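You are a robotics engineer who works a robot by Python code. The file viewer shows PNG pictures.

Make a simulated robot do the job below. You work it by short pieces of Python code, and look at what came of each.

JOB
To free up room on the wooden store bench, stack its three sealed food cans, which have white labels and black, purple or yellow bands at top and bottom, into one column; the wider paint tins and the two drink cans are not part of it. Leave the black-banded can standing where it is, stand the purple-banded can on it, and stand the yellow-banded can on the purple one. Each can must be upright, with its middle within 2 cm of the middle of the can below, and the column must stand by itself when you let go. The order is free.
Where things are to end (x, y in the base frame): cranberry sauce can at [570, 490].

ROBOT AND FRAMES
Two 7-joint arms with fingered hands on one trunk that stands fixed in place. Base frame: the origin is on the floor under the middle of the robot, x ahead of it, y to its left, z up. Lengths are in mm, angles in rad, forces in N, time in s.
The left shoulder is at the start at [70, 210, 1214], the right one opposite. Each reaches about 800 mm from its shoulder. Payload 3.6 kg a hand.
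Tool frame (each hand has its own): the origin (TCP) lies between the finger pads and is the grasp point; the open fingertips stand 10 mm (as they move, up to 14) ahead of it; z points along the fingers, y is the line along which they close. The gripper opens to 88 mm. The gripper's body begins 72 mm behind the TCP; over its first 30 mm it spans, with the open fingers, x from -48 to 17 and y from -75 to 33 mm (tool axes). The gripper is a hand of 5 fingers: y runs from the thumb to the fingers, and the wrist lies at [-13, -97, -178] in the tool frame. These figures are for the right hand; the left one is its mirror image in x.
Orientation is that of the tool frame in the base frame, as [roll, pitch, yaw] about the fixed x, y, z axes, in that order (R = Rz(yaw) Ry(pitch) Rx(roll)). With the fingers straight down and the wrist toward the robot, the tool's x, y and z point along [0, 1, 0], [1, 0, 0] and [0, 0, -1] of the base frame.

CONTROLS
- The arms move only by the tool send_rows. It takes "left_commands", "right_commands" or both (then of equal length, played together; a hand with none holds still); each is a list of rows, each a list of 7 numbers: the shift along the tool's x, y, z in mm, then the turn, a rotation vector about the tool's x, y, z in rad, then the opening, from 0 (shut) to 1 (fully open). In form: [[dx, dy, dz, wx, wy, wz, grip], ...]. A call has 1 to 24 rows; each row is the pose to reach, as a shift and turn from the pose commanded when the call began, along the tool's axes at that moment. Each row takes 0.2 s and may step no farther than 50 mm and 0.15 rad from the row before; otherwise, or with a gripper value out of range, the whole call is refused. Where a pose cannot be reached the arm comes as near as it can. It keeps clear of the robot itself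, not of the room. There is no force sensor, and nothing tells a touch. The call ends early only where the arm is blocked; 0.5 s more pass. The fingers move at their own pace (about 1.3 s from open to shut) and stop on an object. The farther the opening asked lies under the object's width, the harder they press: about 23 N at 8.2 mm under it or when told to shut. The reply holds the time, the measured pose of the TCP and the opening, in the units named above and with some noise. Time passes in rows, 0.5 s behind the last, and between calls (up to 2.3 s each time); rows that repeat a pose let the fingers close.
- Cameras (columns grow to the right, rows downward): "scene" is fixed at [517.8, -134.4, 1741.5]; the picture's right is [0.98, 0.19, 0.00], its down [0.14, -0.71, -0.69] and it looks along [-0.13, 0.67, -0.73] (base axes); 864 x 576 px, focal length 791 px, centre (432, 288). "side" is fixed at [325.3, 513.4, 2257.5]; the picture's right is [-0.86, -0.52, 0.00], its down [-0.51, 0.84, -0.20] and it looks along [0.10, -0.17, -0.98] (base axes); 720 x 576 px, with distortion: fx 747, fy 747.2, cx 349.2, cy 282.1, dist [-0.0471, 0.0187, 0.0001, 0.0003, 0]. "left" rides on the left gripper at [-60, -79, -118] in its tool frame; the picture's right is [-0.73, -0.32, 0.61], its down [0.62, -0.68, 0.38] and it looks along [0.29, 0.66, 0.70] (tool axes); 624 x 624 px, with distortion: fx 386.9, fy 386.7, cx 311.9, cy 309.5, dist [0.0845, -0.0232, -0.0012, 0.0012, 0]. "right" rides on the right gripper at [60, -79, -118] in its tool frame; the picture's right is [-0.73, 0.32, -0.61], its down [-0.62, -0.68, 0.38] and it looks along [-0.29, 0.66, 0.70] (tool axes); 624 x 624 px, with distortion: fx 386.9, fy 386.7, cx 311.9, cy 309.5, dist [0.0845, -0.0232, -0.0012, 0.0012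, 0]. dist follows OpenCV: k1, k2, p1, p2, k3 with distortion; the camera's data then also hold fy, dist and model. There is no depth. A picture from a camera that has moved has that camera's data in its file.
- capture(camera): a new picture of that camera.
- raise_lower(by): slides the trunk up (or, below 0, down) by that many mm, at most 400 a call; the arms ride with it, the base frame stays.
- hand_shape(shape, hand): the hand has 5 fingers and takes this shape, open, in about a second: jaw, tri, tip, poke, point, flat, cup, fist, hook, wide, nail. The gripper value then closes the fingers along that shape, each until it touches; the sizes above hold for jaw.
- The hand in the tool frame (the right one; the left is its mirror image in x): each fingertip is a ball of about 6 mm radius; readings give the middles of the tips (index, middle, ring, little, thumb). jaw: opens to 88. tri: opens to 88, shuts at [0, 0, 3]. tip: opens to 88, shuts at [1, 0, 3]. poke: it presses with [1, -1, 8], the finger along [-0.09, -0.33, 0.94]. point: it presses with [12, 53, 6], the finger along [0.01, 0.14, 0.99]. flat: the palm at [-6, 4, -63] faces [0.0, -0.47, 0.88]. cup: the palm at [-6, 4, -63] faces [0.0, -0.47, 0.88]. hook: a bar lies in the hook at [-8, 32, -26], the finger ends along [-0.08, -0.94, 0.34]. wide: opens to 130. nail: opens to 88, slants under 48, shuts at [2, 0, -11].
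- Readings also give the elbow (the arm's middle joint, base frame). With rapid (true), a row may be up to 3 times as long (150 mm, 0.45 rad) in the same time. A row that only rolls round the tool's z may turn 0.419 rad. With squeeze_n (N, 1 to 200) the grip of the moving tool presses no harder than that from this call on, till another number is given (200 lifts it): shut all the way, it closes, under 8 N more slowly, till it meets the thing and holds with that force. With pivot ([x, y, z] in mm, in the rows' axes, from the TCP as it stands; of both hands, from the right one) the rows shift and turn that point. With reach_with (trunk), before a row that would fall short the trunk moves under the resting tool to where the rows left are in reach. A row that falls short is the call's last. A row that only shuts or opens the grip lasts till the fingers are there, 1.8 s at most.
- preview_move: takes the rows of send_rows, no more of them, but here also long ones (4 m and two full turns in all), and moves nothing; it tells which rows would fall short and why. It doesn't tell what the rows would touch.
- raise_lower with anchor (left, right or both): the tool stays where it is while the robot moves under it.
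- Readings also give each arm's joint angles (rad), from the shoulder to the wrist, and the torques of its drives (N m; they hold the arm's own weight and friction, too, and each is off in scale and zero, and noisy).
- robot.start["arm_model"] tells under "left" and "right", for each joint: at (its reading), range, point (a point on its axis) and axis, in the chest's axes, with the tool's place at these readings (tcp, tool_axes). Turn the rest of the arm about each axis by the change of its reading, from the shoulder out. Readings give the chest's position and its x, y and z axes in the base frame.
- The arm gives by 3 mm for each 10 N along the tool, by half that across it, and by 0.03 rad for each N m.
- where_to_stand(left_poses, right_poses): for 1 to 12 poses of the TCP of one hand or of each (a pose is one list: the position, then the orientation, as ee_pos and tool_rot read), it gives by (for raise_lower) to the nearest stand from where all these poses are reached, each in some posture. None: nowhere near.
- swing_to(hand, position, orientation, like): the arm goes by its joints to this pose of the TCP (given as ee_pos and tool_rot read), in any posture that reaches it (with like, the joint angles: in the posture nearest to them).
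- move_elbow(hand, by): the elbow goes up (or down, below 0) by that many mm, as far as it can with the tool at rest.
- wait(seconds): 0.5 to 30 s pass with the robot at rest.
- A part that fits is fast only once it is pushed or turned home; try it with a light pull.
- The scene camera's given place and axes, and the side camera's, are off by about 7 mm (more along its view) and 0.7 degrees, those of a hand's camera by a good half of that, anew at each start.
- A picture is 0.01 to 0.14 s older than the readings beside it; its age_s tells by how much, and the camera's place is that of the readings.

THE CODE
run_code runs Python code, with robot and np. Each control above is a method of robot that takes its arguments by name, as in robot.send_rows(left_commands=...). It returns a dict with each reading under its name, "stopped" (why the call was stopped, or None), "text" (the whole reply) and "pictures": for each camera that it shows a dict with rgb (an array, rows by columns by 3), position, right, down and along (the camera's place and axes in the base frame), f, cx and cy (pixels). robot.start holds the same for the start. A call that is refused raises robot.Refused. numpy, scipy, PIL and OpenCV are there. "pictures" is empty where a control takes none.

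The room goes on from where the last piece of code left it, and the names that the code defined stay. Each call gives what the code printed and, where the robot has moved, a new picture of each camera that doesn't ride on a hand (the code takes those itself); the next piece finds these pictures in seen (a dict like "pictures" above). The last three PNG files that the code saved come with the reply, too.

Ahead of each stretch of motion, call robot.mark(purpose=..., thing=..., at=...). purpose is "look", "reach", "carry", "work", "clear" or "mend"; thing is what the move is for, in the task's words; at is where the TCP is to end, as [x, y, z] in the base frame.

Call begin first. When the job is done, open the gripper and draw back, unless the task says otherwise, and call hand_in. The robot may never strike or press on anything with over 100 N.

Request:
begin()

```text
The code runs in /workdir/runs/start0.
time: 0.0
left_ee_pos: [386.1, 419.3, 1233.4]
left_tool_rot: [-3.141, 0.002, 1.571]
left_gripper_width: 87.6
left_shape: jaw
left_fingertips: [[-5.6, 48.6, 1.7], [9.3, 50.0, 3.2], [22.5, 49.7, 0.1], [36.0, 47.3, -16.5], [-0.4, -49.9, 0.7]]
left_joint angles: [0.754, 1.895, -0.244, 2.025, 1.812, -1.316, 0.367]
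left_joint torques: [4.4, 10.74, 4.0, -2.43, -0.1, 0.34, -0.01]
left_elbow: [25.7, 503.9, 1300.2]
right_ee_pos: [343.1, 61.5, 1279.5]
right_tool_rot: [-3.14, 0.001, 1.569]
right_gripper_width: 87.9
right_shape: jaw
right_fingertips: [[5.0, 48.9, 2.2], [-8.7, 49.4, 2.9], [-22.5, 49.7, -0.6], [-35.8, 47.4, -15.9], [0.2, -49.0, 1.1]]
right_joint angles: [2.651, 0.204, -1.695, 1.902, -1.175, 1.41, -1.501]
right_joint torques: [6.25, 3.08, 2.96, -4.06, -0.53, 0.07, 0.06]
right_elbow: [215.3, -241.4, 1483.4]
trunk travel left (down, up): [-750.0, 190.0]
chest position: [2.2, 1.9, 1213.4]
chest axes: [[1.0, 0.0, -0.0014], [0.0, 1.0, -0.0017], [0.0014, 0.0017, 1.0]]
at 0 s; pictures: scene, side
```

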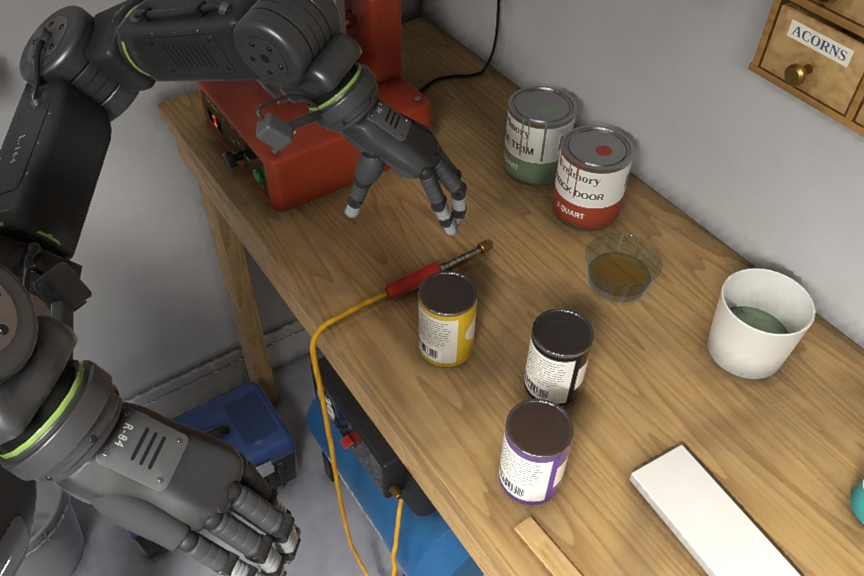

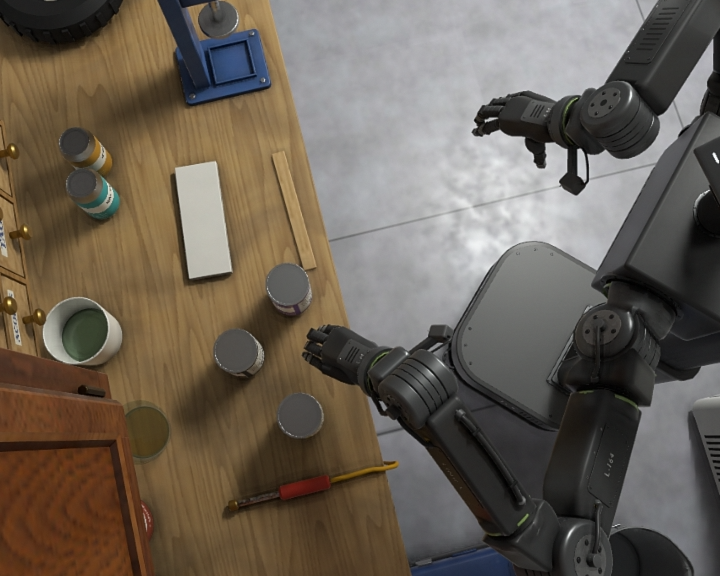

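```python
import numpy as np, cv2
from PIL import Image
s=robot.start
print(s.keys())
for k,p in s['pictures'].items():
    print(k,{a:(b if a!='rgb' else b.shape) for a,b in p.items()})
print(s['arm_model'])
sc=s['pictures']['scene']['rgb']; sd=s['pictures']['side']['rgb']
Image.fromarray(sc[250:520,390:640]).resize((1000,1080),Image.BICUBIC).save('a.png')
Image.fromarray(sd[240:460,190:350]).resize((960,1320),Image.BICUBIC).save('b.png')
```

```text
dict_keys(['stopped', 'text', 'time', 'left_ee_pos', 'left_tool_rot', 'left_gripper_width', 'left_shape', 'left_fingertips', 'left_joint angles', 'left_joint torques', 'left_elbow', 'right_ee_pos', 'right_tool_rot', 'right_gripper_width', 'right_shape', 'right_fingertips', 'right_joint angles', 'right_joint torques', 'right_elbow', 'trunk travel left (down, up)', 'chest position', 'chest axes', 'pictures', 'arm_model'])
scene {'position': array([ 517.8, -134.4, 1741.5]), 'right': array([0.981 , 0.1941, 0.    ]), 'down': array([ 0.1412, -0.7134, -0.6864]), 'along': array([-0.1332,  0.6733, -0.7273]), 'f': 791.3, 'cx': 432.0, 'cy': 288.0, 'age_s': 0.034, 'rgb': (576, 864, 3)}
right {'position': array([ 264.7,  121.4, 1397.7]), 'right': array([ 0.3247, -0.7258,  0.6064]), 'down': array([-0.6821, -0.6239, -0.3816]), 'along': array([ 0.6552, -0.2898, -0.6977]), 'f': 386.9, 'cx': 311.9, 'cy': 309.5, 'fy': 386.7, 'dist': array([ 0.0845, -0.0232, -0.0012,  0.0012,  0.    ]), 'model': 'radial', 'age_s': 0.025, 'rgb': (624, 624, 3)}
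left {'position': array([ 309.2,  358.3, 1351.3]), 'right': array([-0.3229, -0.7264, -0.6067]), 'down': array([-0.6816,  0.6233, -0.3835]), 'along': array([ 0.6566,  0.2897, -0.6964]), 'f': 386.9, 'cx': 311.9, 'cy': 309.5, 'fy': 386.7, 'dist': array([ 0.0845, -0.0232, -0.0012,  0.0012,  0.    ]), 'model': 'radial', 'age_s': 0.038, 'rgb': (624, 624, 3)}
side {'position': array([ 325.3,  513.4, 2257.5]), 'right': array([-0.856, -0.517,  0.   ]), 'down': array([-0.5068,  0.8391, -0.1974]), 'along': array([ 0.1021, -0.169 , -0.9803]), 'f': 747.0, 'cx': 349.2, 'cy': 282.1, 'fy': 747.2, 'dist': array([-0.0471,  0.0187,  0.0001,  0.0003,  0.    ]), 'model': 'radial', 'age_s': 0.04, 'rgb': (576, 720, 3)}
{'left': {'at': [0.75328, 1.8956, -0.24504, 2.02528, 1.81078, -1.3165, 0.36582], 'range': [[-1.15192, 2.96706], [-0.40143, 2.56563], [-2.56563, 2.56563], [0.03491, 2.51327], [-2.86234, 2.86234], [-1.41372, 1.41372], [-3.00197, 3.00197]], 'point': [[68.3, 140.3, 0.5], [68.3, 208.2, 0.6], [48.2, 295.4, 22.1], [26.4, 501.1, 86.9], [113.0, 494.5, 131.4], [285.8, 425.8, 199.5], [319.0, 425.8, 155.6]], 'axis': [[0.0, -1.0, -0.0017], [0.7285, -0.0011, 0.6851], [0.2186, -0.9473, -0.2341], [0.4531, 0.311, -0.8355], [-0.8725, 0.3471, -0.3439], [-0.2855, -0.9333, -0.2177], [-0.6033, -0.0014, 0.7975]], 'slides': [False, False, False, False, False, False, False], 'tcp': [383.0, 413.5, 21.8], 'tool_axes': [[0.0002, 1.0, 0.002], [1.0, -0.0002, 0.0018], [0.0018, 0.002, -1.0]]}, 'right': {'at': [2.65116, 0.2042, -1.69384, 1.90293, -1.17478, 1.40988, -1.50116], 'range': [[-1.15192, 2.96706], [-0.40143, 2.56563], [-2.56563, 2.56563], [0.03491, 2.51327], [-2.86234, 2.86234], [-1.41372, 1.41372], [-3.00197, 3.00197]], 'point': [[68.3, -144.4, 0.0], [68.3, -212.3, -0.1], [110.6, -231.1, 79.4], [215.3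, -246.7, 268.5], [233.8, -151.3, 277.9], [242.1, 43.8, 244.9], [275.2, 43.9, 201.0]], 'axis': [[0.0, -1.0, -0.0017], [0.8828, 0.0008, -0.4697], [0.46, -0.2042, 0.8641], [-0.8644, 0.1194, 0.4883], [0.0418, 0.9851, -0.1668], [-0.7957, -0.0681, -0.6019], [0.6032, 0.0019, -0.7976]], 'slides': [False, False, False, False, False, False, False], 'tcp': [339.3, 56.8, 67.2], 'tool_axes': [[0.0, 1.0, 0.0024], [1.0, 0.0, 0.0017], [0.0017, 0.0024, -1.0]]}}
at 0 s; pictures: a.png, b.png
```

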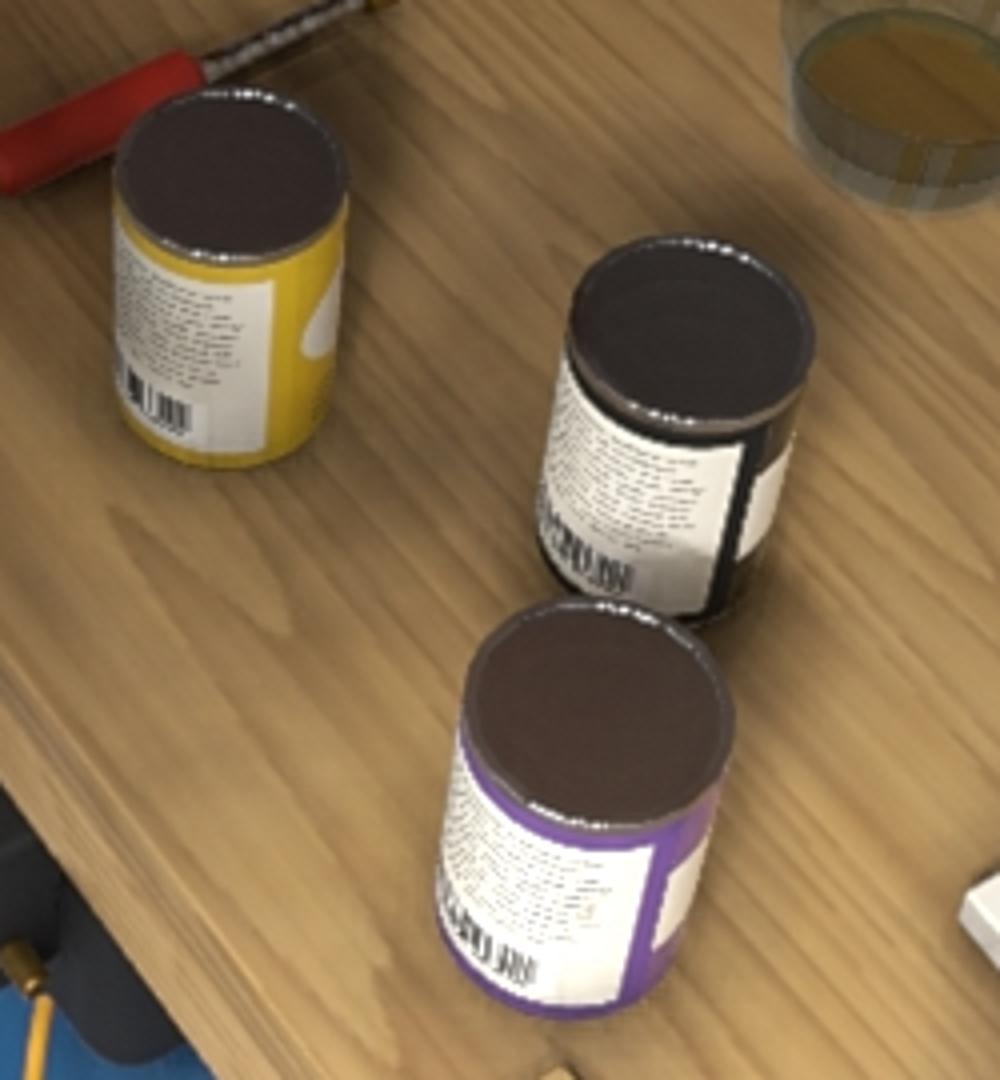

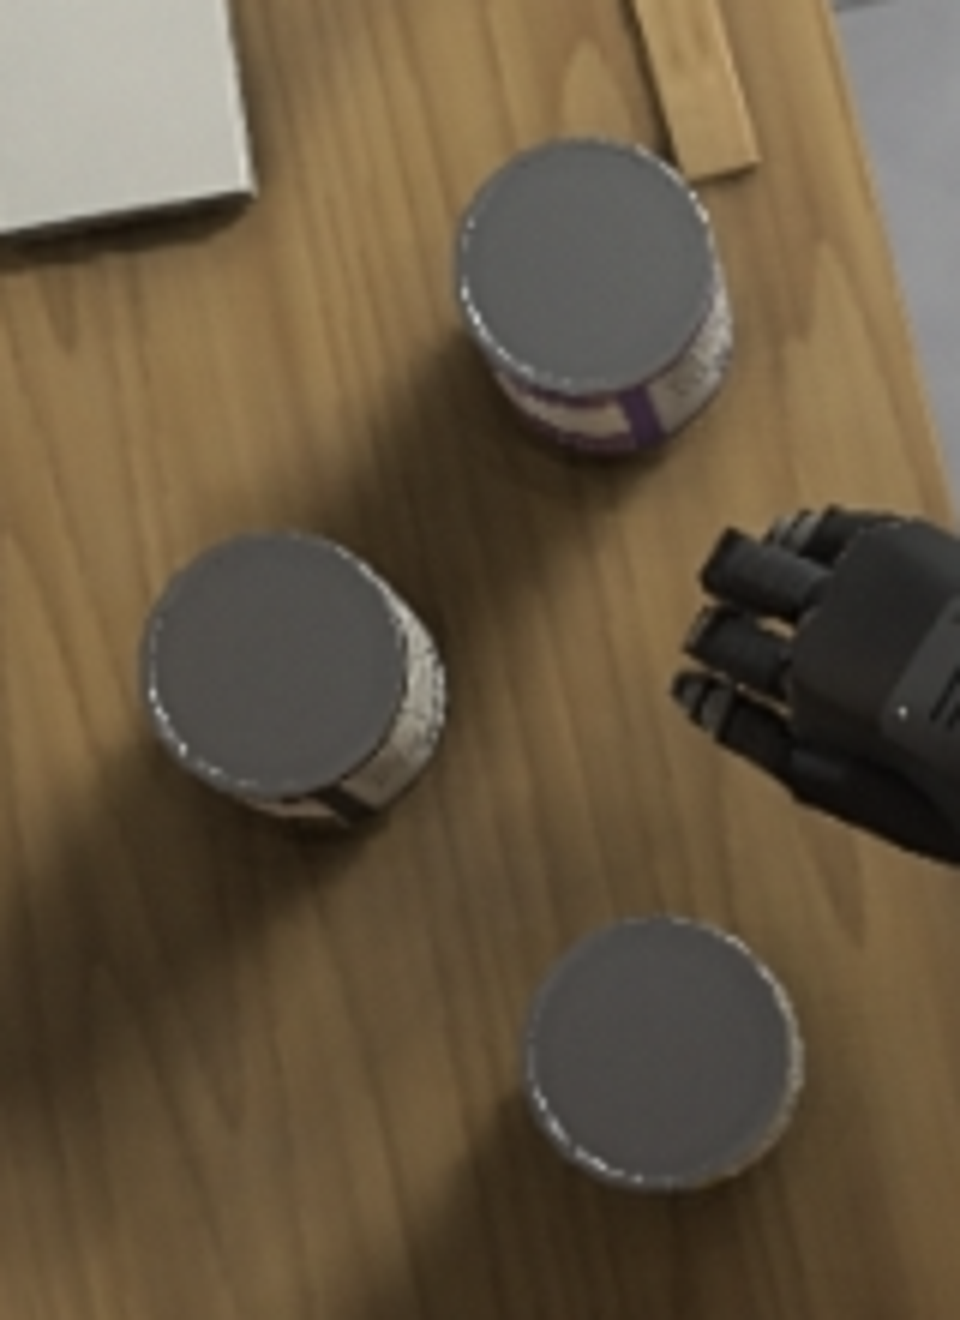

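```python
P=s['pictures']
def ray(p,u,v):
    K=np.array([[p['f'],0,p['cx']],[0,p.get('fy',p['f']),p['cy']],[0,0,1.]])
    d=np.array(p.get('dist',np.zeros(5)),float)
    n=cv2.undistortPoints(np.array([[[u,v]]],float),K,d)[0,0]
    r=p['right']*n[0]+p['down']*n[1]+p['along']
    return p['position'],r/np.linalg.norm(r)
def proj(p,X):
    X=np.atleast_2d(X).astype(float)-p['position']
    c=np.stack([X@p['right'],X@p['down'],X@p['along']],1)
    K=np.array([[p['f'],0,p['cx']],[0,p.get('fy',p['f']),p['cy']],[0,0,1.]])
    d=np.array(p.get('dist',np.zeros(5)),float)
    return cv2.projectPoints(c,np.zeros(3),np.zeros(3),K,d)[0][:,0]
def tri(rs):
    A=np.zeros((3,3));b=np.zeros(3)
    for o,d in rs:
        M=np.eye(3)-np.outer(d,d);A+=M;b+=M@o
    X=np.linalg.solve(A,b)
    return X,[np.linalg.norm(np.cross(X-o,d)) for o,d in rs]
def onz(p,u,v,z):
    o,d=ray(p,u,v);return o+d*(z-o[2])/d[2]
tops={'y':((390+232/4-.5,250+176/4-.5),(190+660/6-.5,240+1050/6-.5)),
'k':((390+692/4-.5,250+333/4-.5),(190+276/6-.5,240+665/6-.5)),
'p':((390+599/4-.5,250+714/4-.5),(190+588/6-.5,240+265/6-.5))}
for k,(a,b) in tops.items():
    X,e=tri([ray(P['scene'],*a),ray(P['side'],*b)]);print(k,X,e)
    print(' dia',np.dot(X-P['side']['position'],P['side']['along'])*44/747)
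Image.fromarray(P['left']['rgb']).resize((1248,1248),Image.BICUBIC).save('a.png')
Image.fromarray(P['right']['rgb']).save('b.png')
```

```text
y [ 407.93487224  530.51311621 1017.93120168] [np.float64(1.9053194306045753), np.float64(1.9053194306045715)]
 dia 71.90166621091154
k [ 554.68615904  496.33772093 1015.62879419] [np.float64(2.281816508390605), np.float64(2.281816508390683)]
 dia 73.25736088654938
p [ 540.72926057  355.59614922 1016.95817806] [np.float64(1.8489274672550389), np.float64(1.8489274672549134)]
 dia 74.49767384013396
at 0 s; pictures: a.png, b.png
```

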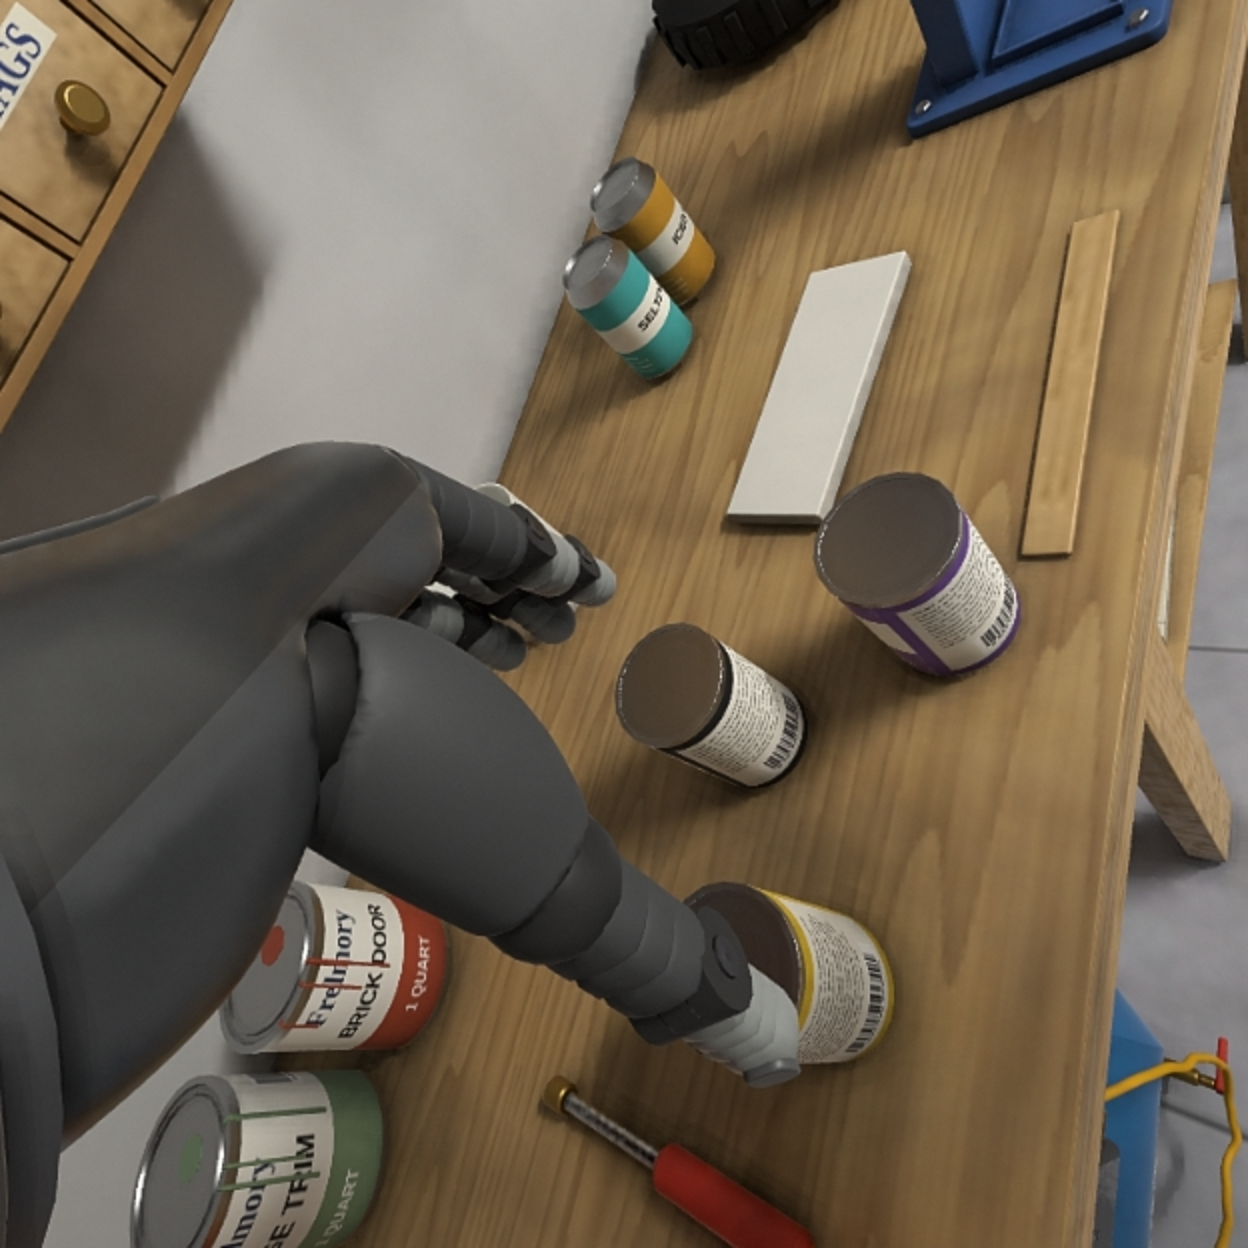

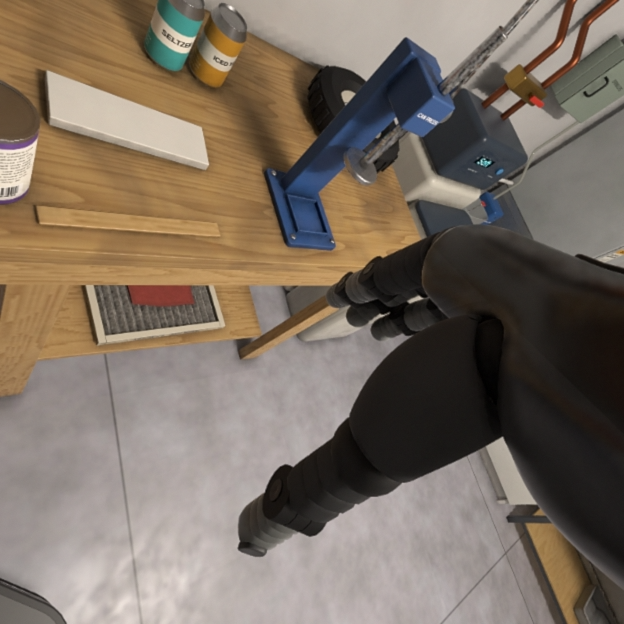

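```python
from scipy.optimize import least_squares
from scipy.spatial.transform import Rotation as Rot
Lt={'k':(673/2-.5,686/2-.5),'p':(890/2-.5,540/2-.5)}
for k in Lt:
    print(k,'L+scene',tri([ray(P['left'],*Lt[k]),ray(P['scene'],*tops[k][0])]))
    print(k,'L+side',tri([ray(P['left'],*Lt[k]),ray(P['side'],*tops[k][1])]))
    print(k,'all',tri([ray(P['left'],*Lt[k]),ray(P['side'],*tops[k][1]),ray(P['scene'],*tops[k][0])]))
def crop(p,box,z,name,pts=None):
    x0,y0,x1,y1=box
    im=np.array(Image.fromarray(p['rgb'][y0:y1,x0:x1]).resize(((x1-x0)*z,(y1-y0)*z),Image.BICUBIC))
    if pts is not None:
        for u,v in pts: cv2.circle(im,(int(round((u-x0+.5)*z)),int(round((v-y0+.5)*z))),1,(0,255,0),-1)
    Image.fromarray(im).save(name)
crop(P['left'],(290,220,530,410),6,'a.png')
crop(P['scene'],(240,20,500,260),4,'b.png')
crop(P['scene'],(30,350,330,576),4,'c.png')
for uv in [(270,0),(410,576),(148,432),(82,332),(235,507),(305,488)]:
    print(uv,onz(P['side'],*uv,907).round())
```

```text
k L+scene (array([ 551.72118225,  483.15201991, 1029.87239834]), [np.float64(0.10021876214611201), np.float64(0.10021876214603825)])
k L+side (array([ 560.07653887,  492.74542945, 1014.43589779]), [np.float64(4.826078855686087), np.float64(4.826078855685928)])
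k all (array([ 555.57880757,  491.61874782, 1020.59501895]), [np.float64(5.811410849933405), np.float64(5.151460013478435), np.float64(3.3650128244010142)])
p L+scene (array([ 539.64641526,  349.80749749, 1026.90059213]), [np.float64(1.5533559890694353), np.float64(1.5533559890693989)])
p L+side (array([ 541.92458157,  353.75284187, 1024.49097907]), [np.float64(3.1240984269661767), np.float64(3.1240984269662326)])
p all (array([ 541.08658919,  352.98477579, 1023.05317206]), [np.float64(3.2179051725395365), np.float64(3.681952860840426), np.float64(2.8551751307925697)])
(270, 0) [ 902. -132.  907.]
(410, 576) [110. 668. 907.]
(148, 432) [632. 699. 907.]
(82, 332) [837. 613. 907.]
(235, 507) [430. 727. 907.]
(305, 488) [342. 636. 907.]
at 0 s; pictures: a.png, b.png, c.png
```

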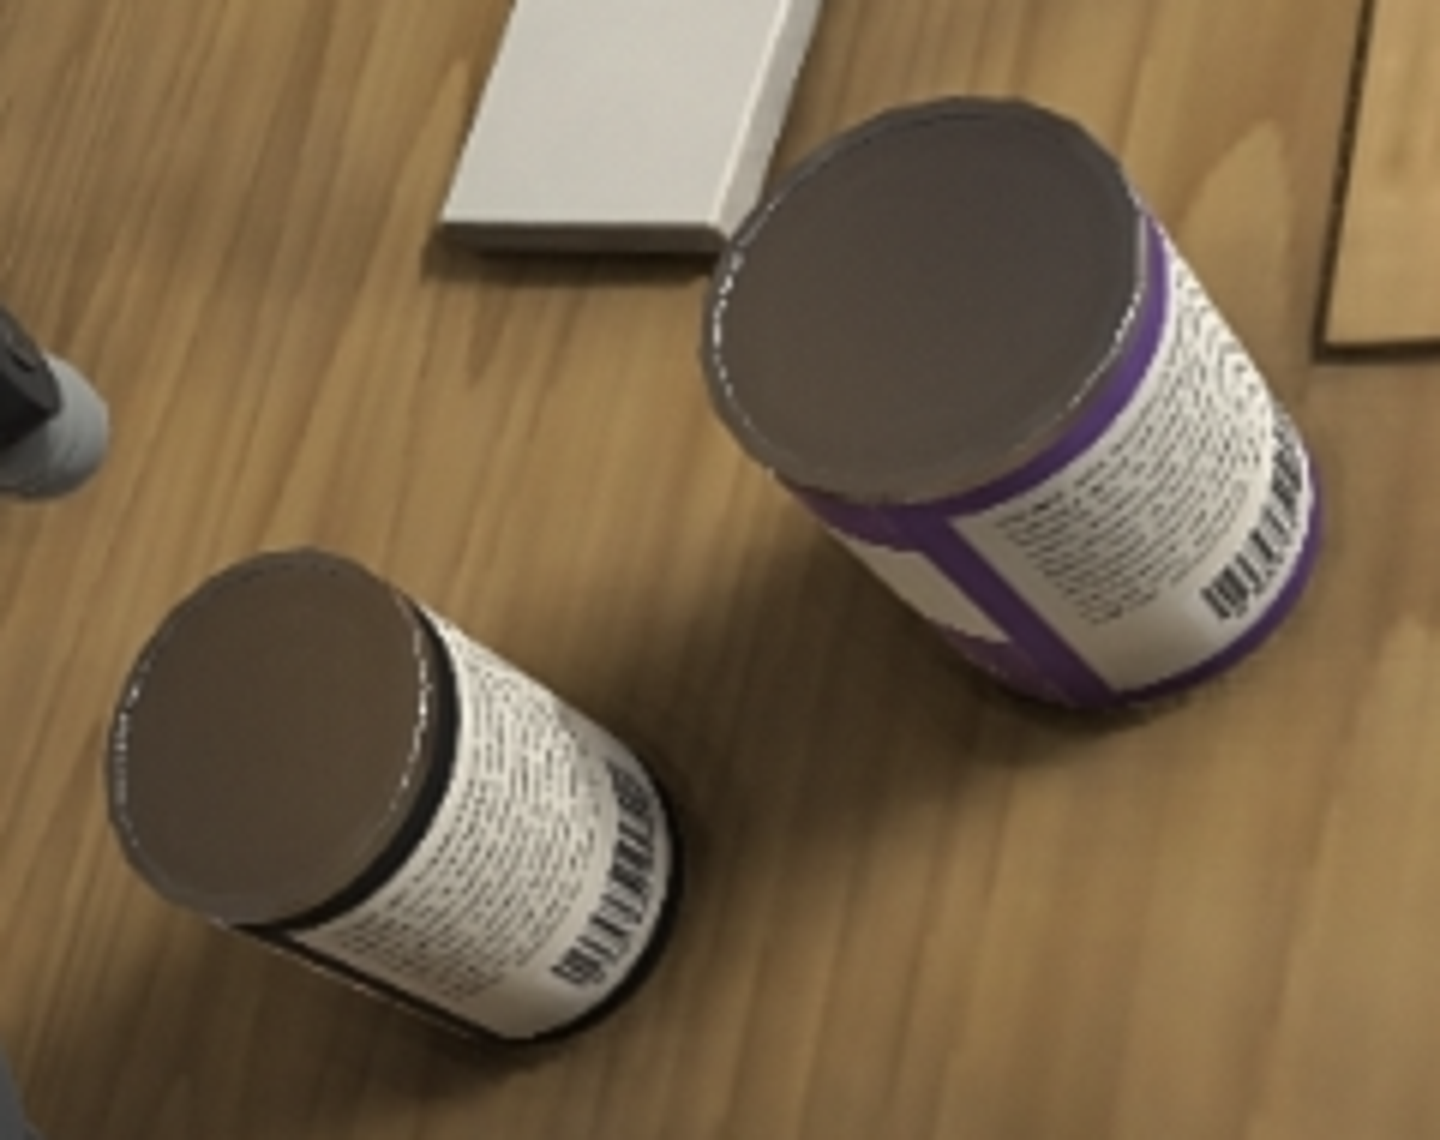

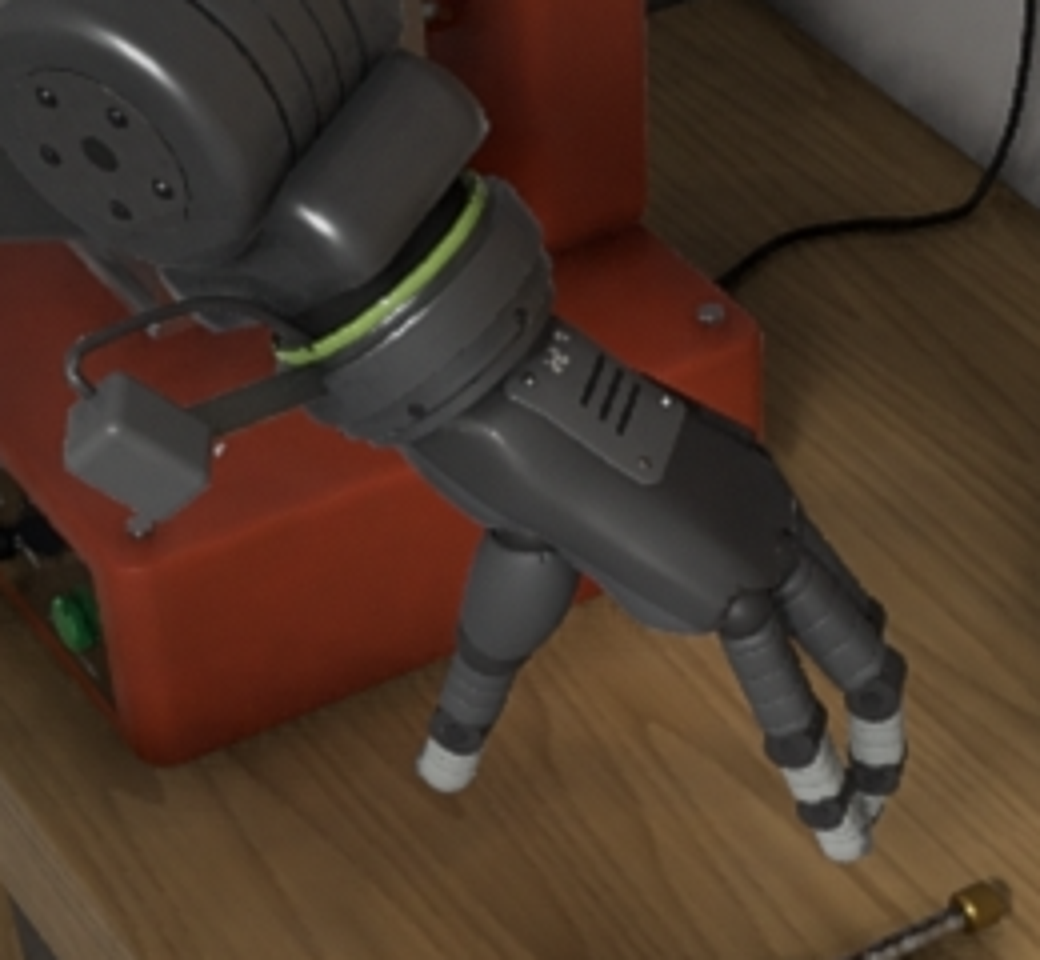

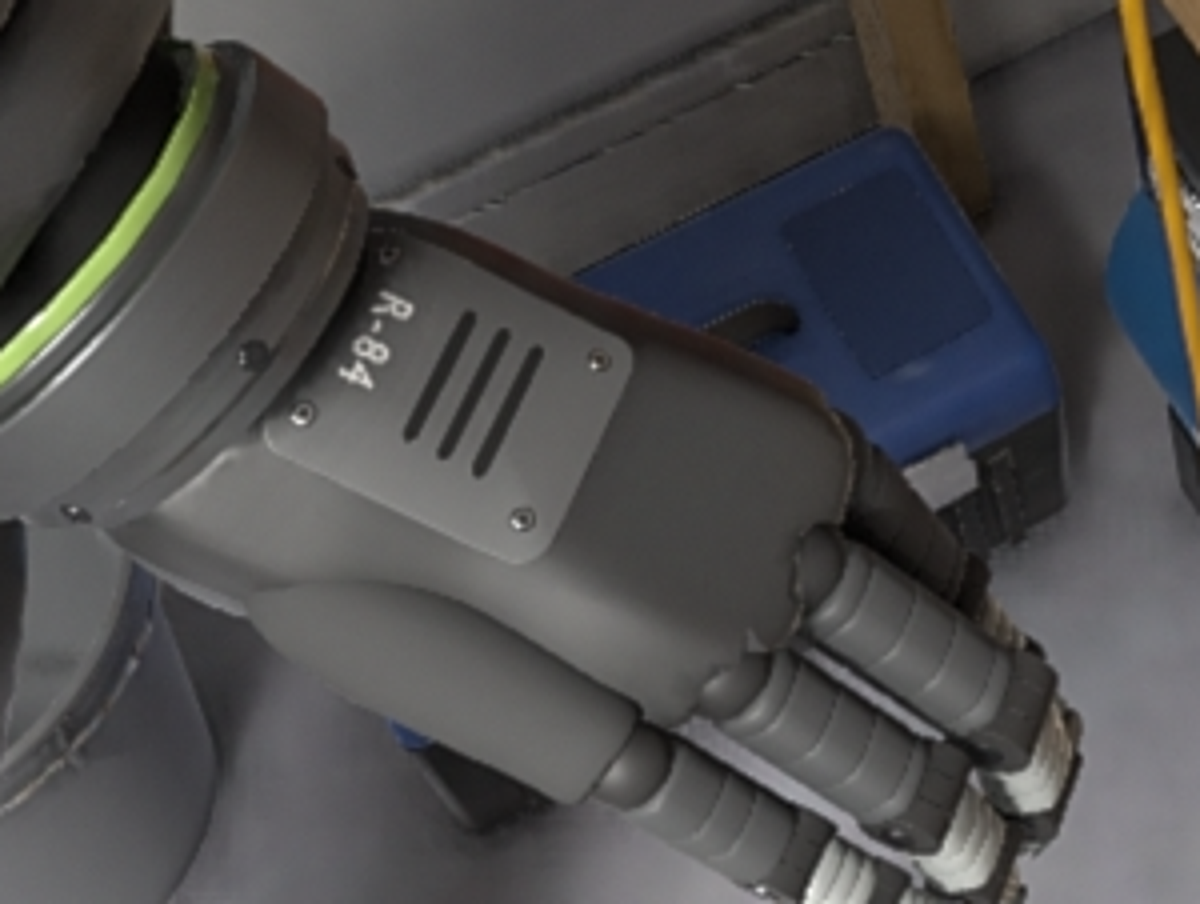

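```python
def un(pts,x0,y0,z): return np.array([[x0+u/z-.5,y0+v/z-.5] for u,v in pts])
L_=lambda p:un(p,290,220,6); S_=lambda p:un(p,390,250,4); D_=lambda p:un(p,190,240,6)
# (camera picture key, can, level, points): level t = top, n = just under the top seam, b = bottom
obs=[('left','p','t',L_([(703,330),(800,165),(880,112),(970,97),(1030,102),(1090,140),(1135,195),(722,410)])),
('left','p','n',L_([(860,502),(960,490),(1060,420),(1130,320),(1148,250)])),
('left','p','b',L_([(1325,510),(1305,590),(1240,660),(1160,705),(1090,712),(1020,690)])),
('left','k','t',L_([(107,770),(125,690),(180,610),(240,560),(300,548),(360,565),(125,850)])),
('left','k','n',L_([(270,925),(350,870),(410,780),(435,700),(425,635)])),
('left','k','b',L_([(685,860),(665,940),(610,1010),(530,1045),(675,790)])),
('scene','y','t',S_([(115,175),(135,125),(180,95),(235,88),(295,103),(335,140),(349,185)])),
('scene','y','n',S_([(330,232),(280,259),(225,265),(165,250),(128,215)])),
('scene','y','b',S_([(125,415),(160,450),(225,467),(285,455),(320,420)])),
('scene','k','t',S_([(568,325),(590,270),(640,240),(700,237),(765,262),(805,305),(816,350)])),
('scene','k','n',S_([(790,405),(740,432),(680,434),(620,412),(580,370)])),
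('scene','k','b',S_([(540,560),(570,590),(700,622),(745,595)])),
('scene','p','t',S_([(463,700),(485,640),(540,605),(600,597),(670,618),(720,665),(736,720)])),
('scene','p','n',S_([(715,780),(660,822),(595,832),(525,808),(478,760)])),
('scene','p','b',S_([(440,925),(475,980),(520,1008),(570,1018),(630,1003),(670,965)])),
('side','p','t',D_([(457,265),(480,190),(530,148),(590,136),(660,160),(710,215),(720,265),(700,335),(650,382),(585,394),(510,370),(470,320)])),
('side','k','t',D_([(142,665),(165,590),(220,542),(280,532),(350,558),(398,615),(408,670),(385,740),(330,788),(270,798),(200,775),(155,725)])),
('side','y','t',D_([(526,1050),(550,975),(600,928),(660,915),(730,938),(780,990),(795,1050),(770,1125),(715,1175),(655,1188),(585,1165),(540,1110)])),
]
def RT(r,h='left'): return Rot.from_euler('xyz',r[h+'_tool_rot']).as_matrix(),np.array(r[h+'_ee_pos'],float)
R0,T0=RT(s); tips=np.array(s['left_fingertips'])@R0.T+T0
print('tips in scene',proj(P['scene'],tips)); print('tips in left',proj(P['left'],tips)*2); print('side',proj(P['side'],tips))
Rr,Tr=RT(s,'right'); tipsR=np.array(s['right_fingertips'])@Rr.T+Tr
print('R tips side',proj(P['side'],tipsR))
known=[('scene',tips[4],un([(447,768)],240,20,4)[0]),('scene',tips[0],un([(843,838)],240,20,4)[0])]
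crop(P['side'],(460,80,600,200),8,'a.png',proj(P['side'],tipsR))
crop(P['left'],(200,240,460,570),4,'b.png',proj(P['left'],tips))
crop(P['side'],(160,140,330,290),7,'c.png')
```

```text
tips in scene [[458.20437718 232.34439742]
 [462.2532714  223.40242267]
 [464.3249842  212.04914304]
 [464.72422963 189.71232492]
 [358.97753873 214.58342107]]
tips in left [[ 588.88867679  597.15266242]
 [ 547.46697492  634.57891075]
 [ 501.52046083  664.12818793]
 [ 412.34454565  682.56945071]
 [ 753.28628519 1054.52964597]]
side [[318.78018698 327.91915998]
 [312.32562474 336.70030933]
 [307.36680042 344.69892728]
 [302.9317388  352.7386218 ]
 [378.08909303 367.9513982 ]]
R tips side [[473.39799842 128.35285719]
 [477.75444681 120.58725403]
 [482.7525354  111.63621314]
 [490.73630362 100.20355383]
 [536.64688043 159.70518064]]
at 0 s; pictures: a.png, b.png, c.png
```

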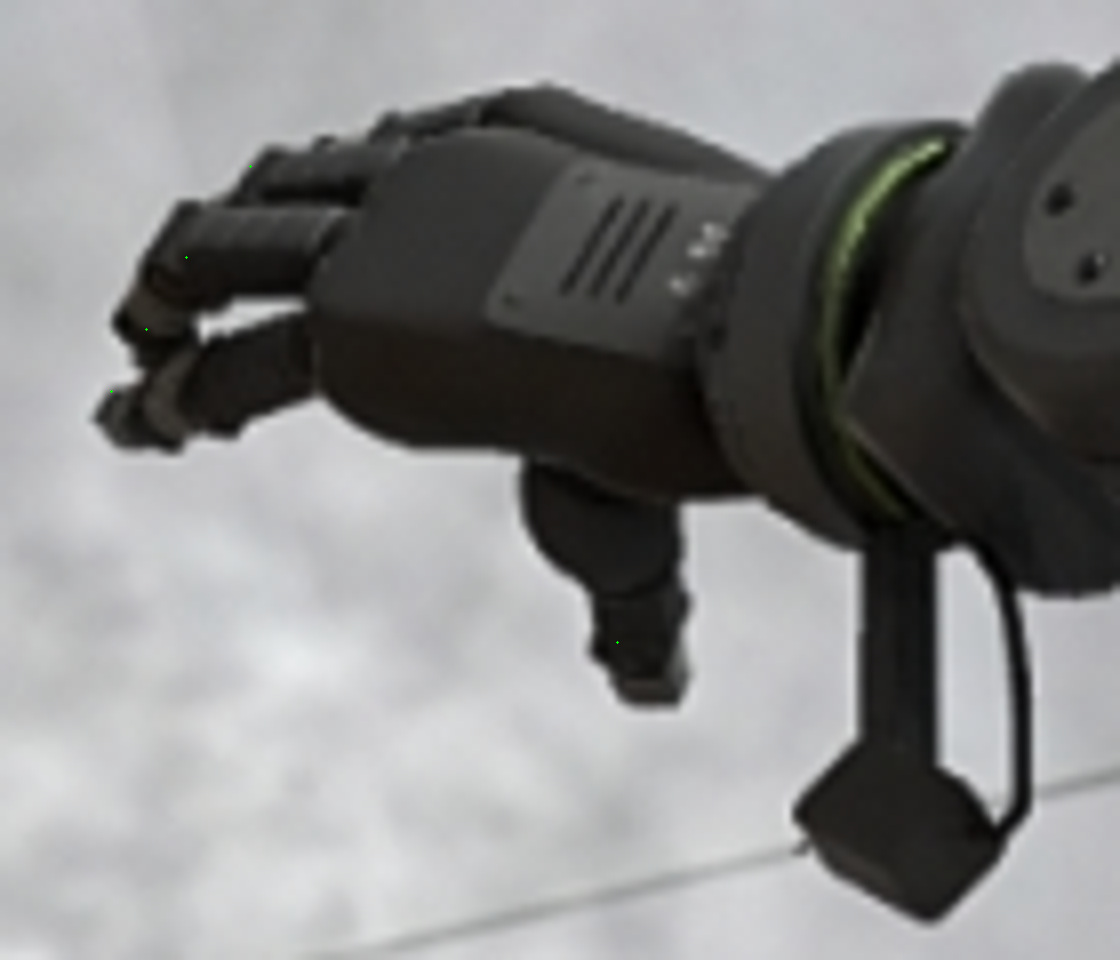

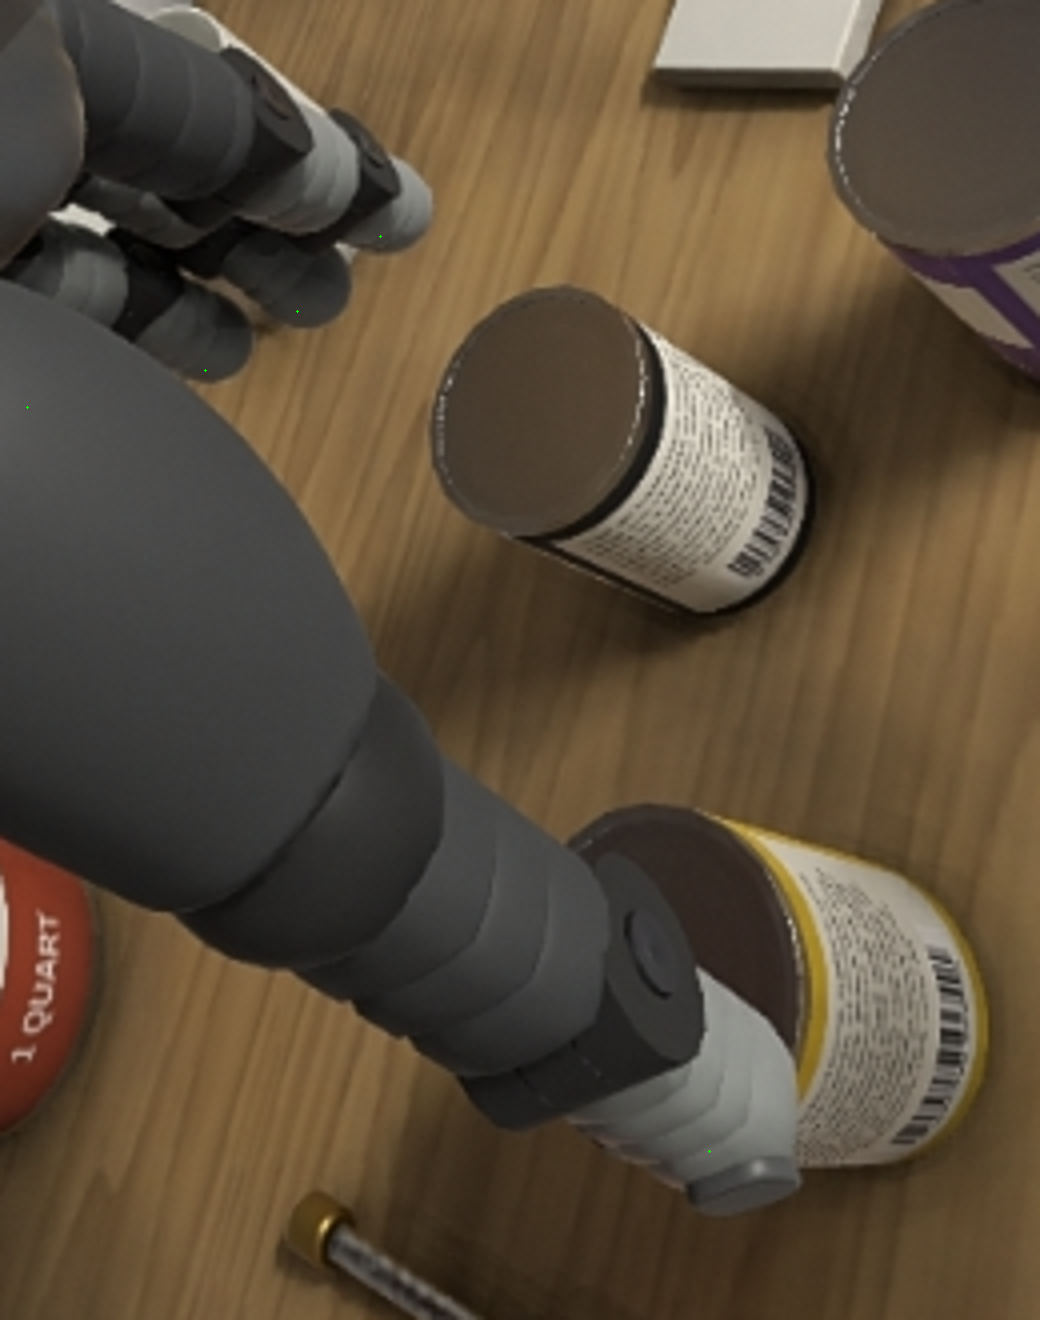

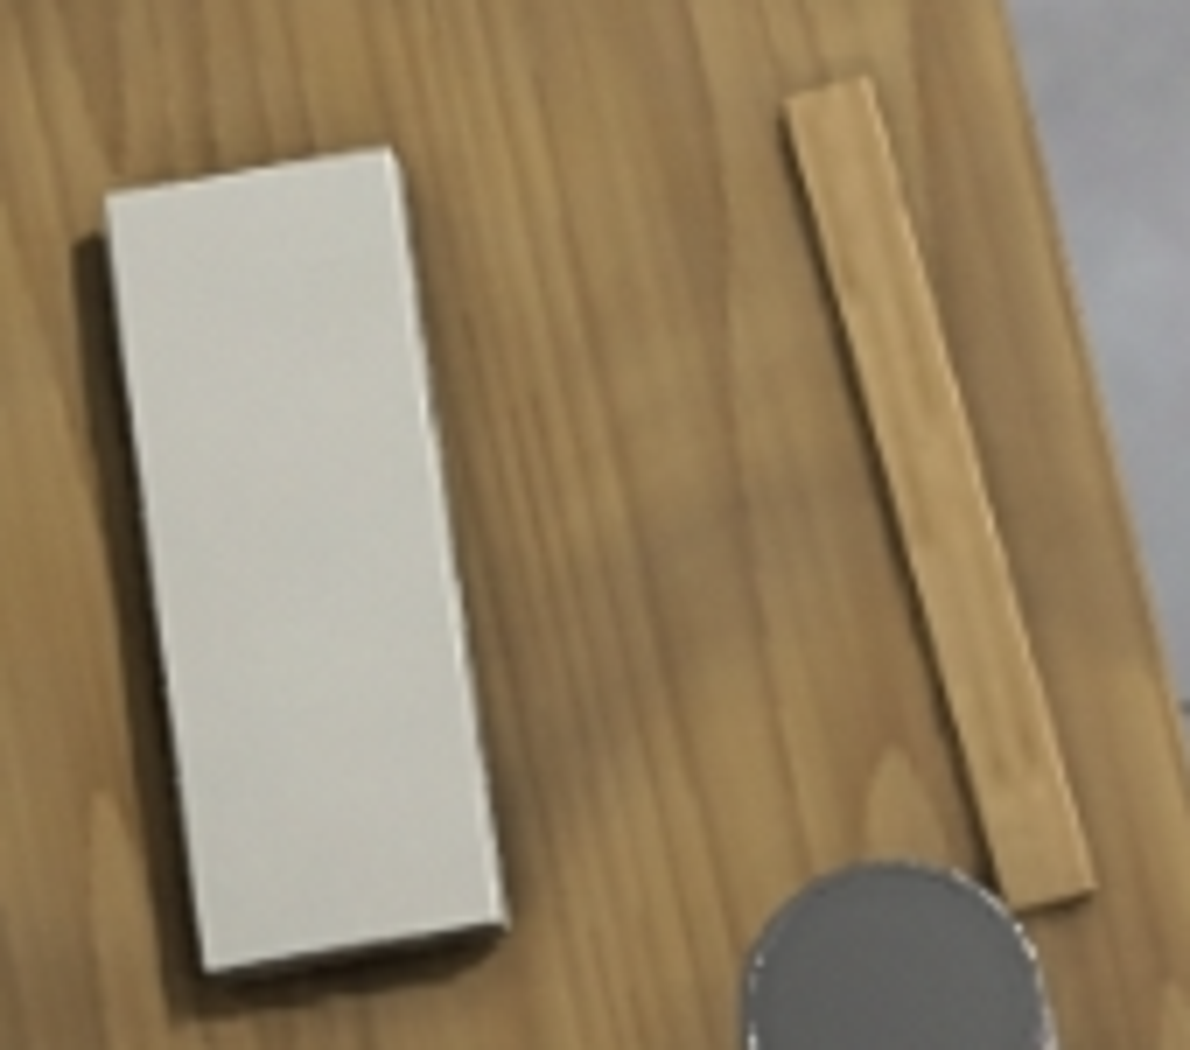

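```python
C_=lambda u,v:un([(u,v)],160,140,7)[0]; H_=lambda u,v:np.array([u/2-.5,v/2-.5])
ties={'A':{'side':C_(205,973),'left':L_([(440,221)])[0],'scene':(683,442.5),'right':(46.5,70)},
'B':{'side':C_(505,920),'left':L_([(718,226)])[0],'scene':(630.5,473),'right':(49,120)},
'C':{'side':C_(106,197),'left':H_(812,272),'right':(202,127)},
'D':{'side':C_(392,147),'left':H_(906,251),'right':(208,164)},
's1':{'left':L_([(1328,345)])[0],'scene':(530,516),'right':(36,206)},
's2':{'side':C_(1096,887),'left':H_(1073,553),'scene':(514,527),'right':(39,222)},
's3':{'side':C_(783,100),'left':H_(1073,221),'right':(217,223)},
's4':{'side':C_(868,75),'left':H_(1119,210),'right':(219,235)}}
B_=lambda p:un(p,200,240,4)
obs+= [('left','y','t',B_([(570,835),(610,810),(650,804),(700,812)])),('left','y','b',B_([(989,1020),(975,1085),(940,1135),(972,945)]))]
kn=[('scene',tips[4],un([(447,768)],240,20,4)[0],1.5),('scene',tips[0],un([(843,838)],240,20,4)[0],1.5),
('left',tips[0],B_([(390,208)])[0],3),('left',tips[1],B_([(305,282)])[0],3),('left',tips[2],B_([(207,338)])[0],3),('left',tips[4],B_([(735,1145)])[0],5),
('side',tipsR[4],un([(650,672)],460,80,8)[0],1.5),('side',tipsR[0],un([(130,418)],460,80,8)[0],1.5)]
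cams=['scene','side','left','right']; sig={'scene':(5,.008),'side':(5,.008),'left':(2.5,.006),'right':(2.5,.006)}
def adj(p,d):
    q=dict(p);ax=np.stack([p['right'],p['down'],p['along']],1)
    q['position']=p['position']+ax@d[:3]; a2=ax@Rot.from_rotvec(d[3:]).as_matrix()
    q['right'],q['down'],q['along']=a2.T; return q
def circ_res(p,pts,c,r,z):
    out=[]
    for u,v in pts:
        X=onz(p,u,v,z); n=X[:2]-c; n/=np.linalg.norm(n)
        Q=np.r_[c+r*n,z]; t=np.r_[-n[1],n[0],0]
        a,b,e=proj(p,np.array([Q,Q+t,Q+np.r_[n,0]])); tt=(b-a)/np.linalg.norm(b-a); nn=np.array([-tt[1],tt[0]])
        if nn@(e-a)<0: nn=-nn
        out.append(nn@(np.array([u,v])-a))
    return out
tk=list(ties); t0=np.array([tri([ray(P[c],*uv) for c,uv in ties[k].items()])[0] for k in tk])
def unpack(x):
    cp={c:x[6*i:6*i+6] for i,c in enumerate(cams)}
    cn={k:x[24+4*i:28+4*i] for i,k in enumerate('kpy')}
    return cp,cn,x[36],x[37],x[38:].reshape(-1,3)
def res(x):
    cp,cn,zb,seam,tp=unpack(x); Q={c:adj(P[c],cp[c]) for c in cams}; r=[]
    for c in cams: r+=list(cp[c][:3]/sig[c][0])+list(cp[c][3:]/sig[c][1])
    for c,k,l,pts in obs:
        cx,cy,rr,h=cn[k]; z={'t':zb+h,'n':zb+h-seam,'b':zb}[l]
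        r+=[e/.6 for e in circ_res(Q[c],pts,np.array([cx,cy]),rr,z)]
    for i,k in enumerate(tk):
        for c,uv in ties[k].items(): r+=list((proj(Q[c],tp[i])[0]-uv)/.8)
    for c,X,uv,sg in kn: r+=list((proj(Q[c],X)[0]-uv)/sg)
    r.append((seam-2)/1.5)
    return np.array(r)
x0=np.r_[np.zeros(24),555,492,37,110,541,353,37,110,408,530,37,110,910,2,t0.ravel()]
f=least_squares(res,x0,x_scale='jac',loss='soft_l1')
cp,cn,zb,seam,tp=unpack(f.x); np.set_printoptions(precision=3,suppress=True,linewidth=160)
print(cp);print(cn,zb,seam);print(tp);print('rms',np.sqrt(np.mean(f.fun**2)))
print('sd',np.sqrt(np.diag(np.linalg.inv(f.jac.T@f.jac)))[24:38])
Q={c:adj(P[c],cp[c]) for c in cams}
```

```text
{'scene': array([-1.761, -6.817, -7.88 , -0.013,  0.014, -0.003]), 'side': array([-1.575, -3.664,  0.263,  0.001, -0.004,  0.001]), 'left': array([ 0.207,  1.567, -1.929, -0.008, -0.002,  0.   ]), 'right': array([-0.297, -0.236, -0.092,  0.   , -0.004,  0.001])}
{'k': array([566.495, 496.346,  37.467, 104.316]), 'p': array([551.405, 355.152,  37.041, 106.493]), 'y': array([418.299, 530.925,  36.8  , 106.078])} 906.0236621362474 2.5890802797124324
[[729.959 428.87  917.114]
 [668.951 376.094 914.767]
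 [871.824 262.973 918.049]
 [812.107 212.483 917.782]
 [557.915 303.508 904.985]
 [541.159 286.081 906.438]
 [733.235 141.245 905.986]
 [715.045 125.037 906.441]]
rms 0.7172981660475439
sd [1.752 1.753 0.291 1.165 1.599 1.293 0.275 1.351 1.341 1.784 0.289 1.334 3.487 0.666]
at 0 s; pictures: none, as the robot has not moved
```

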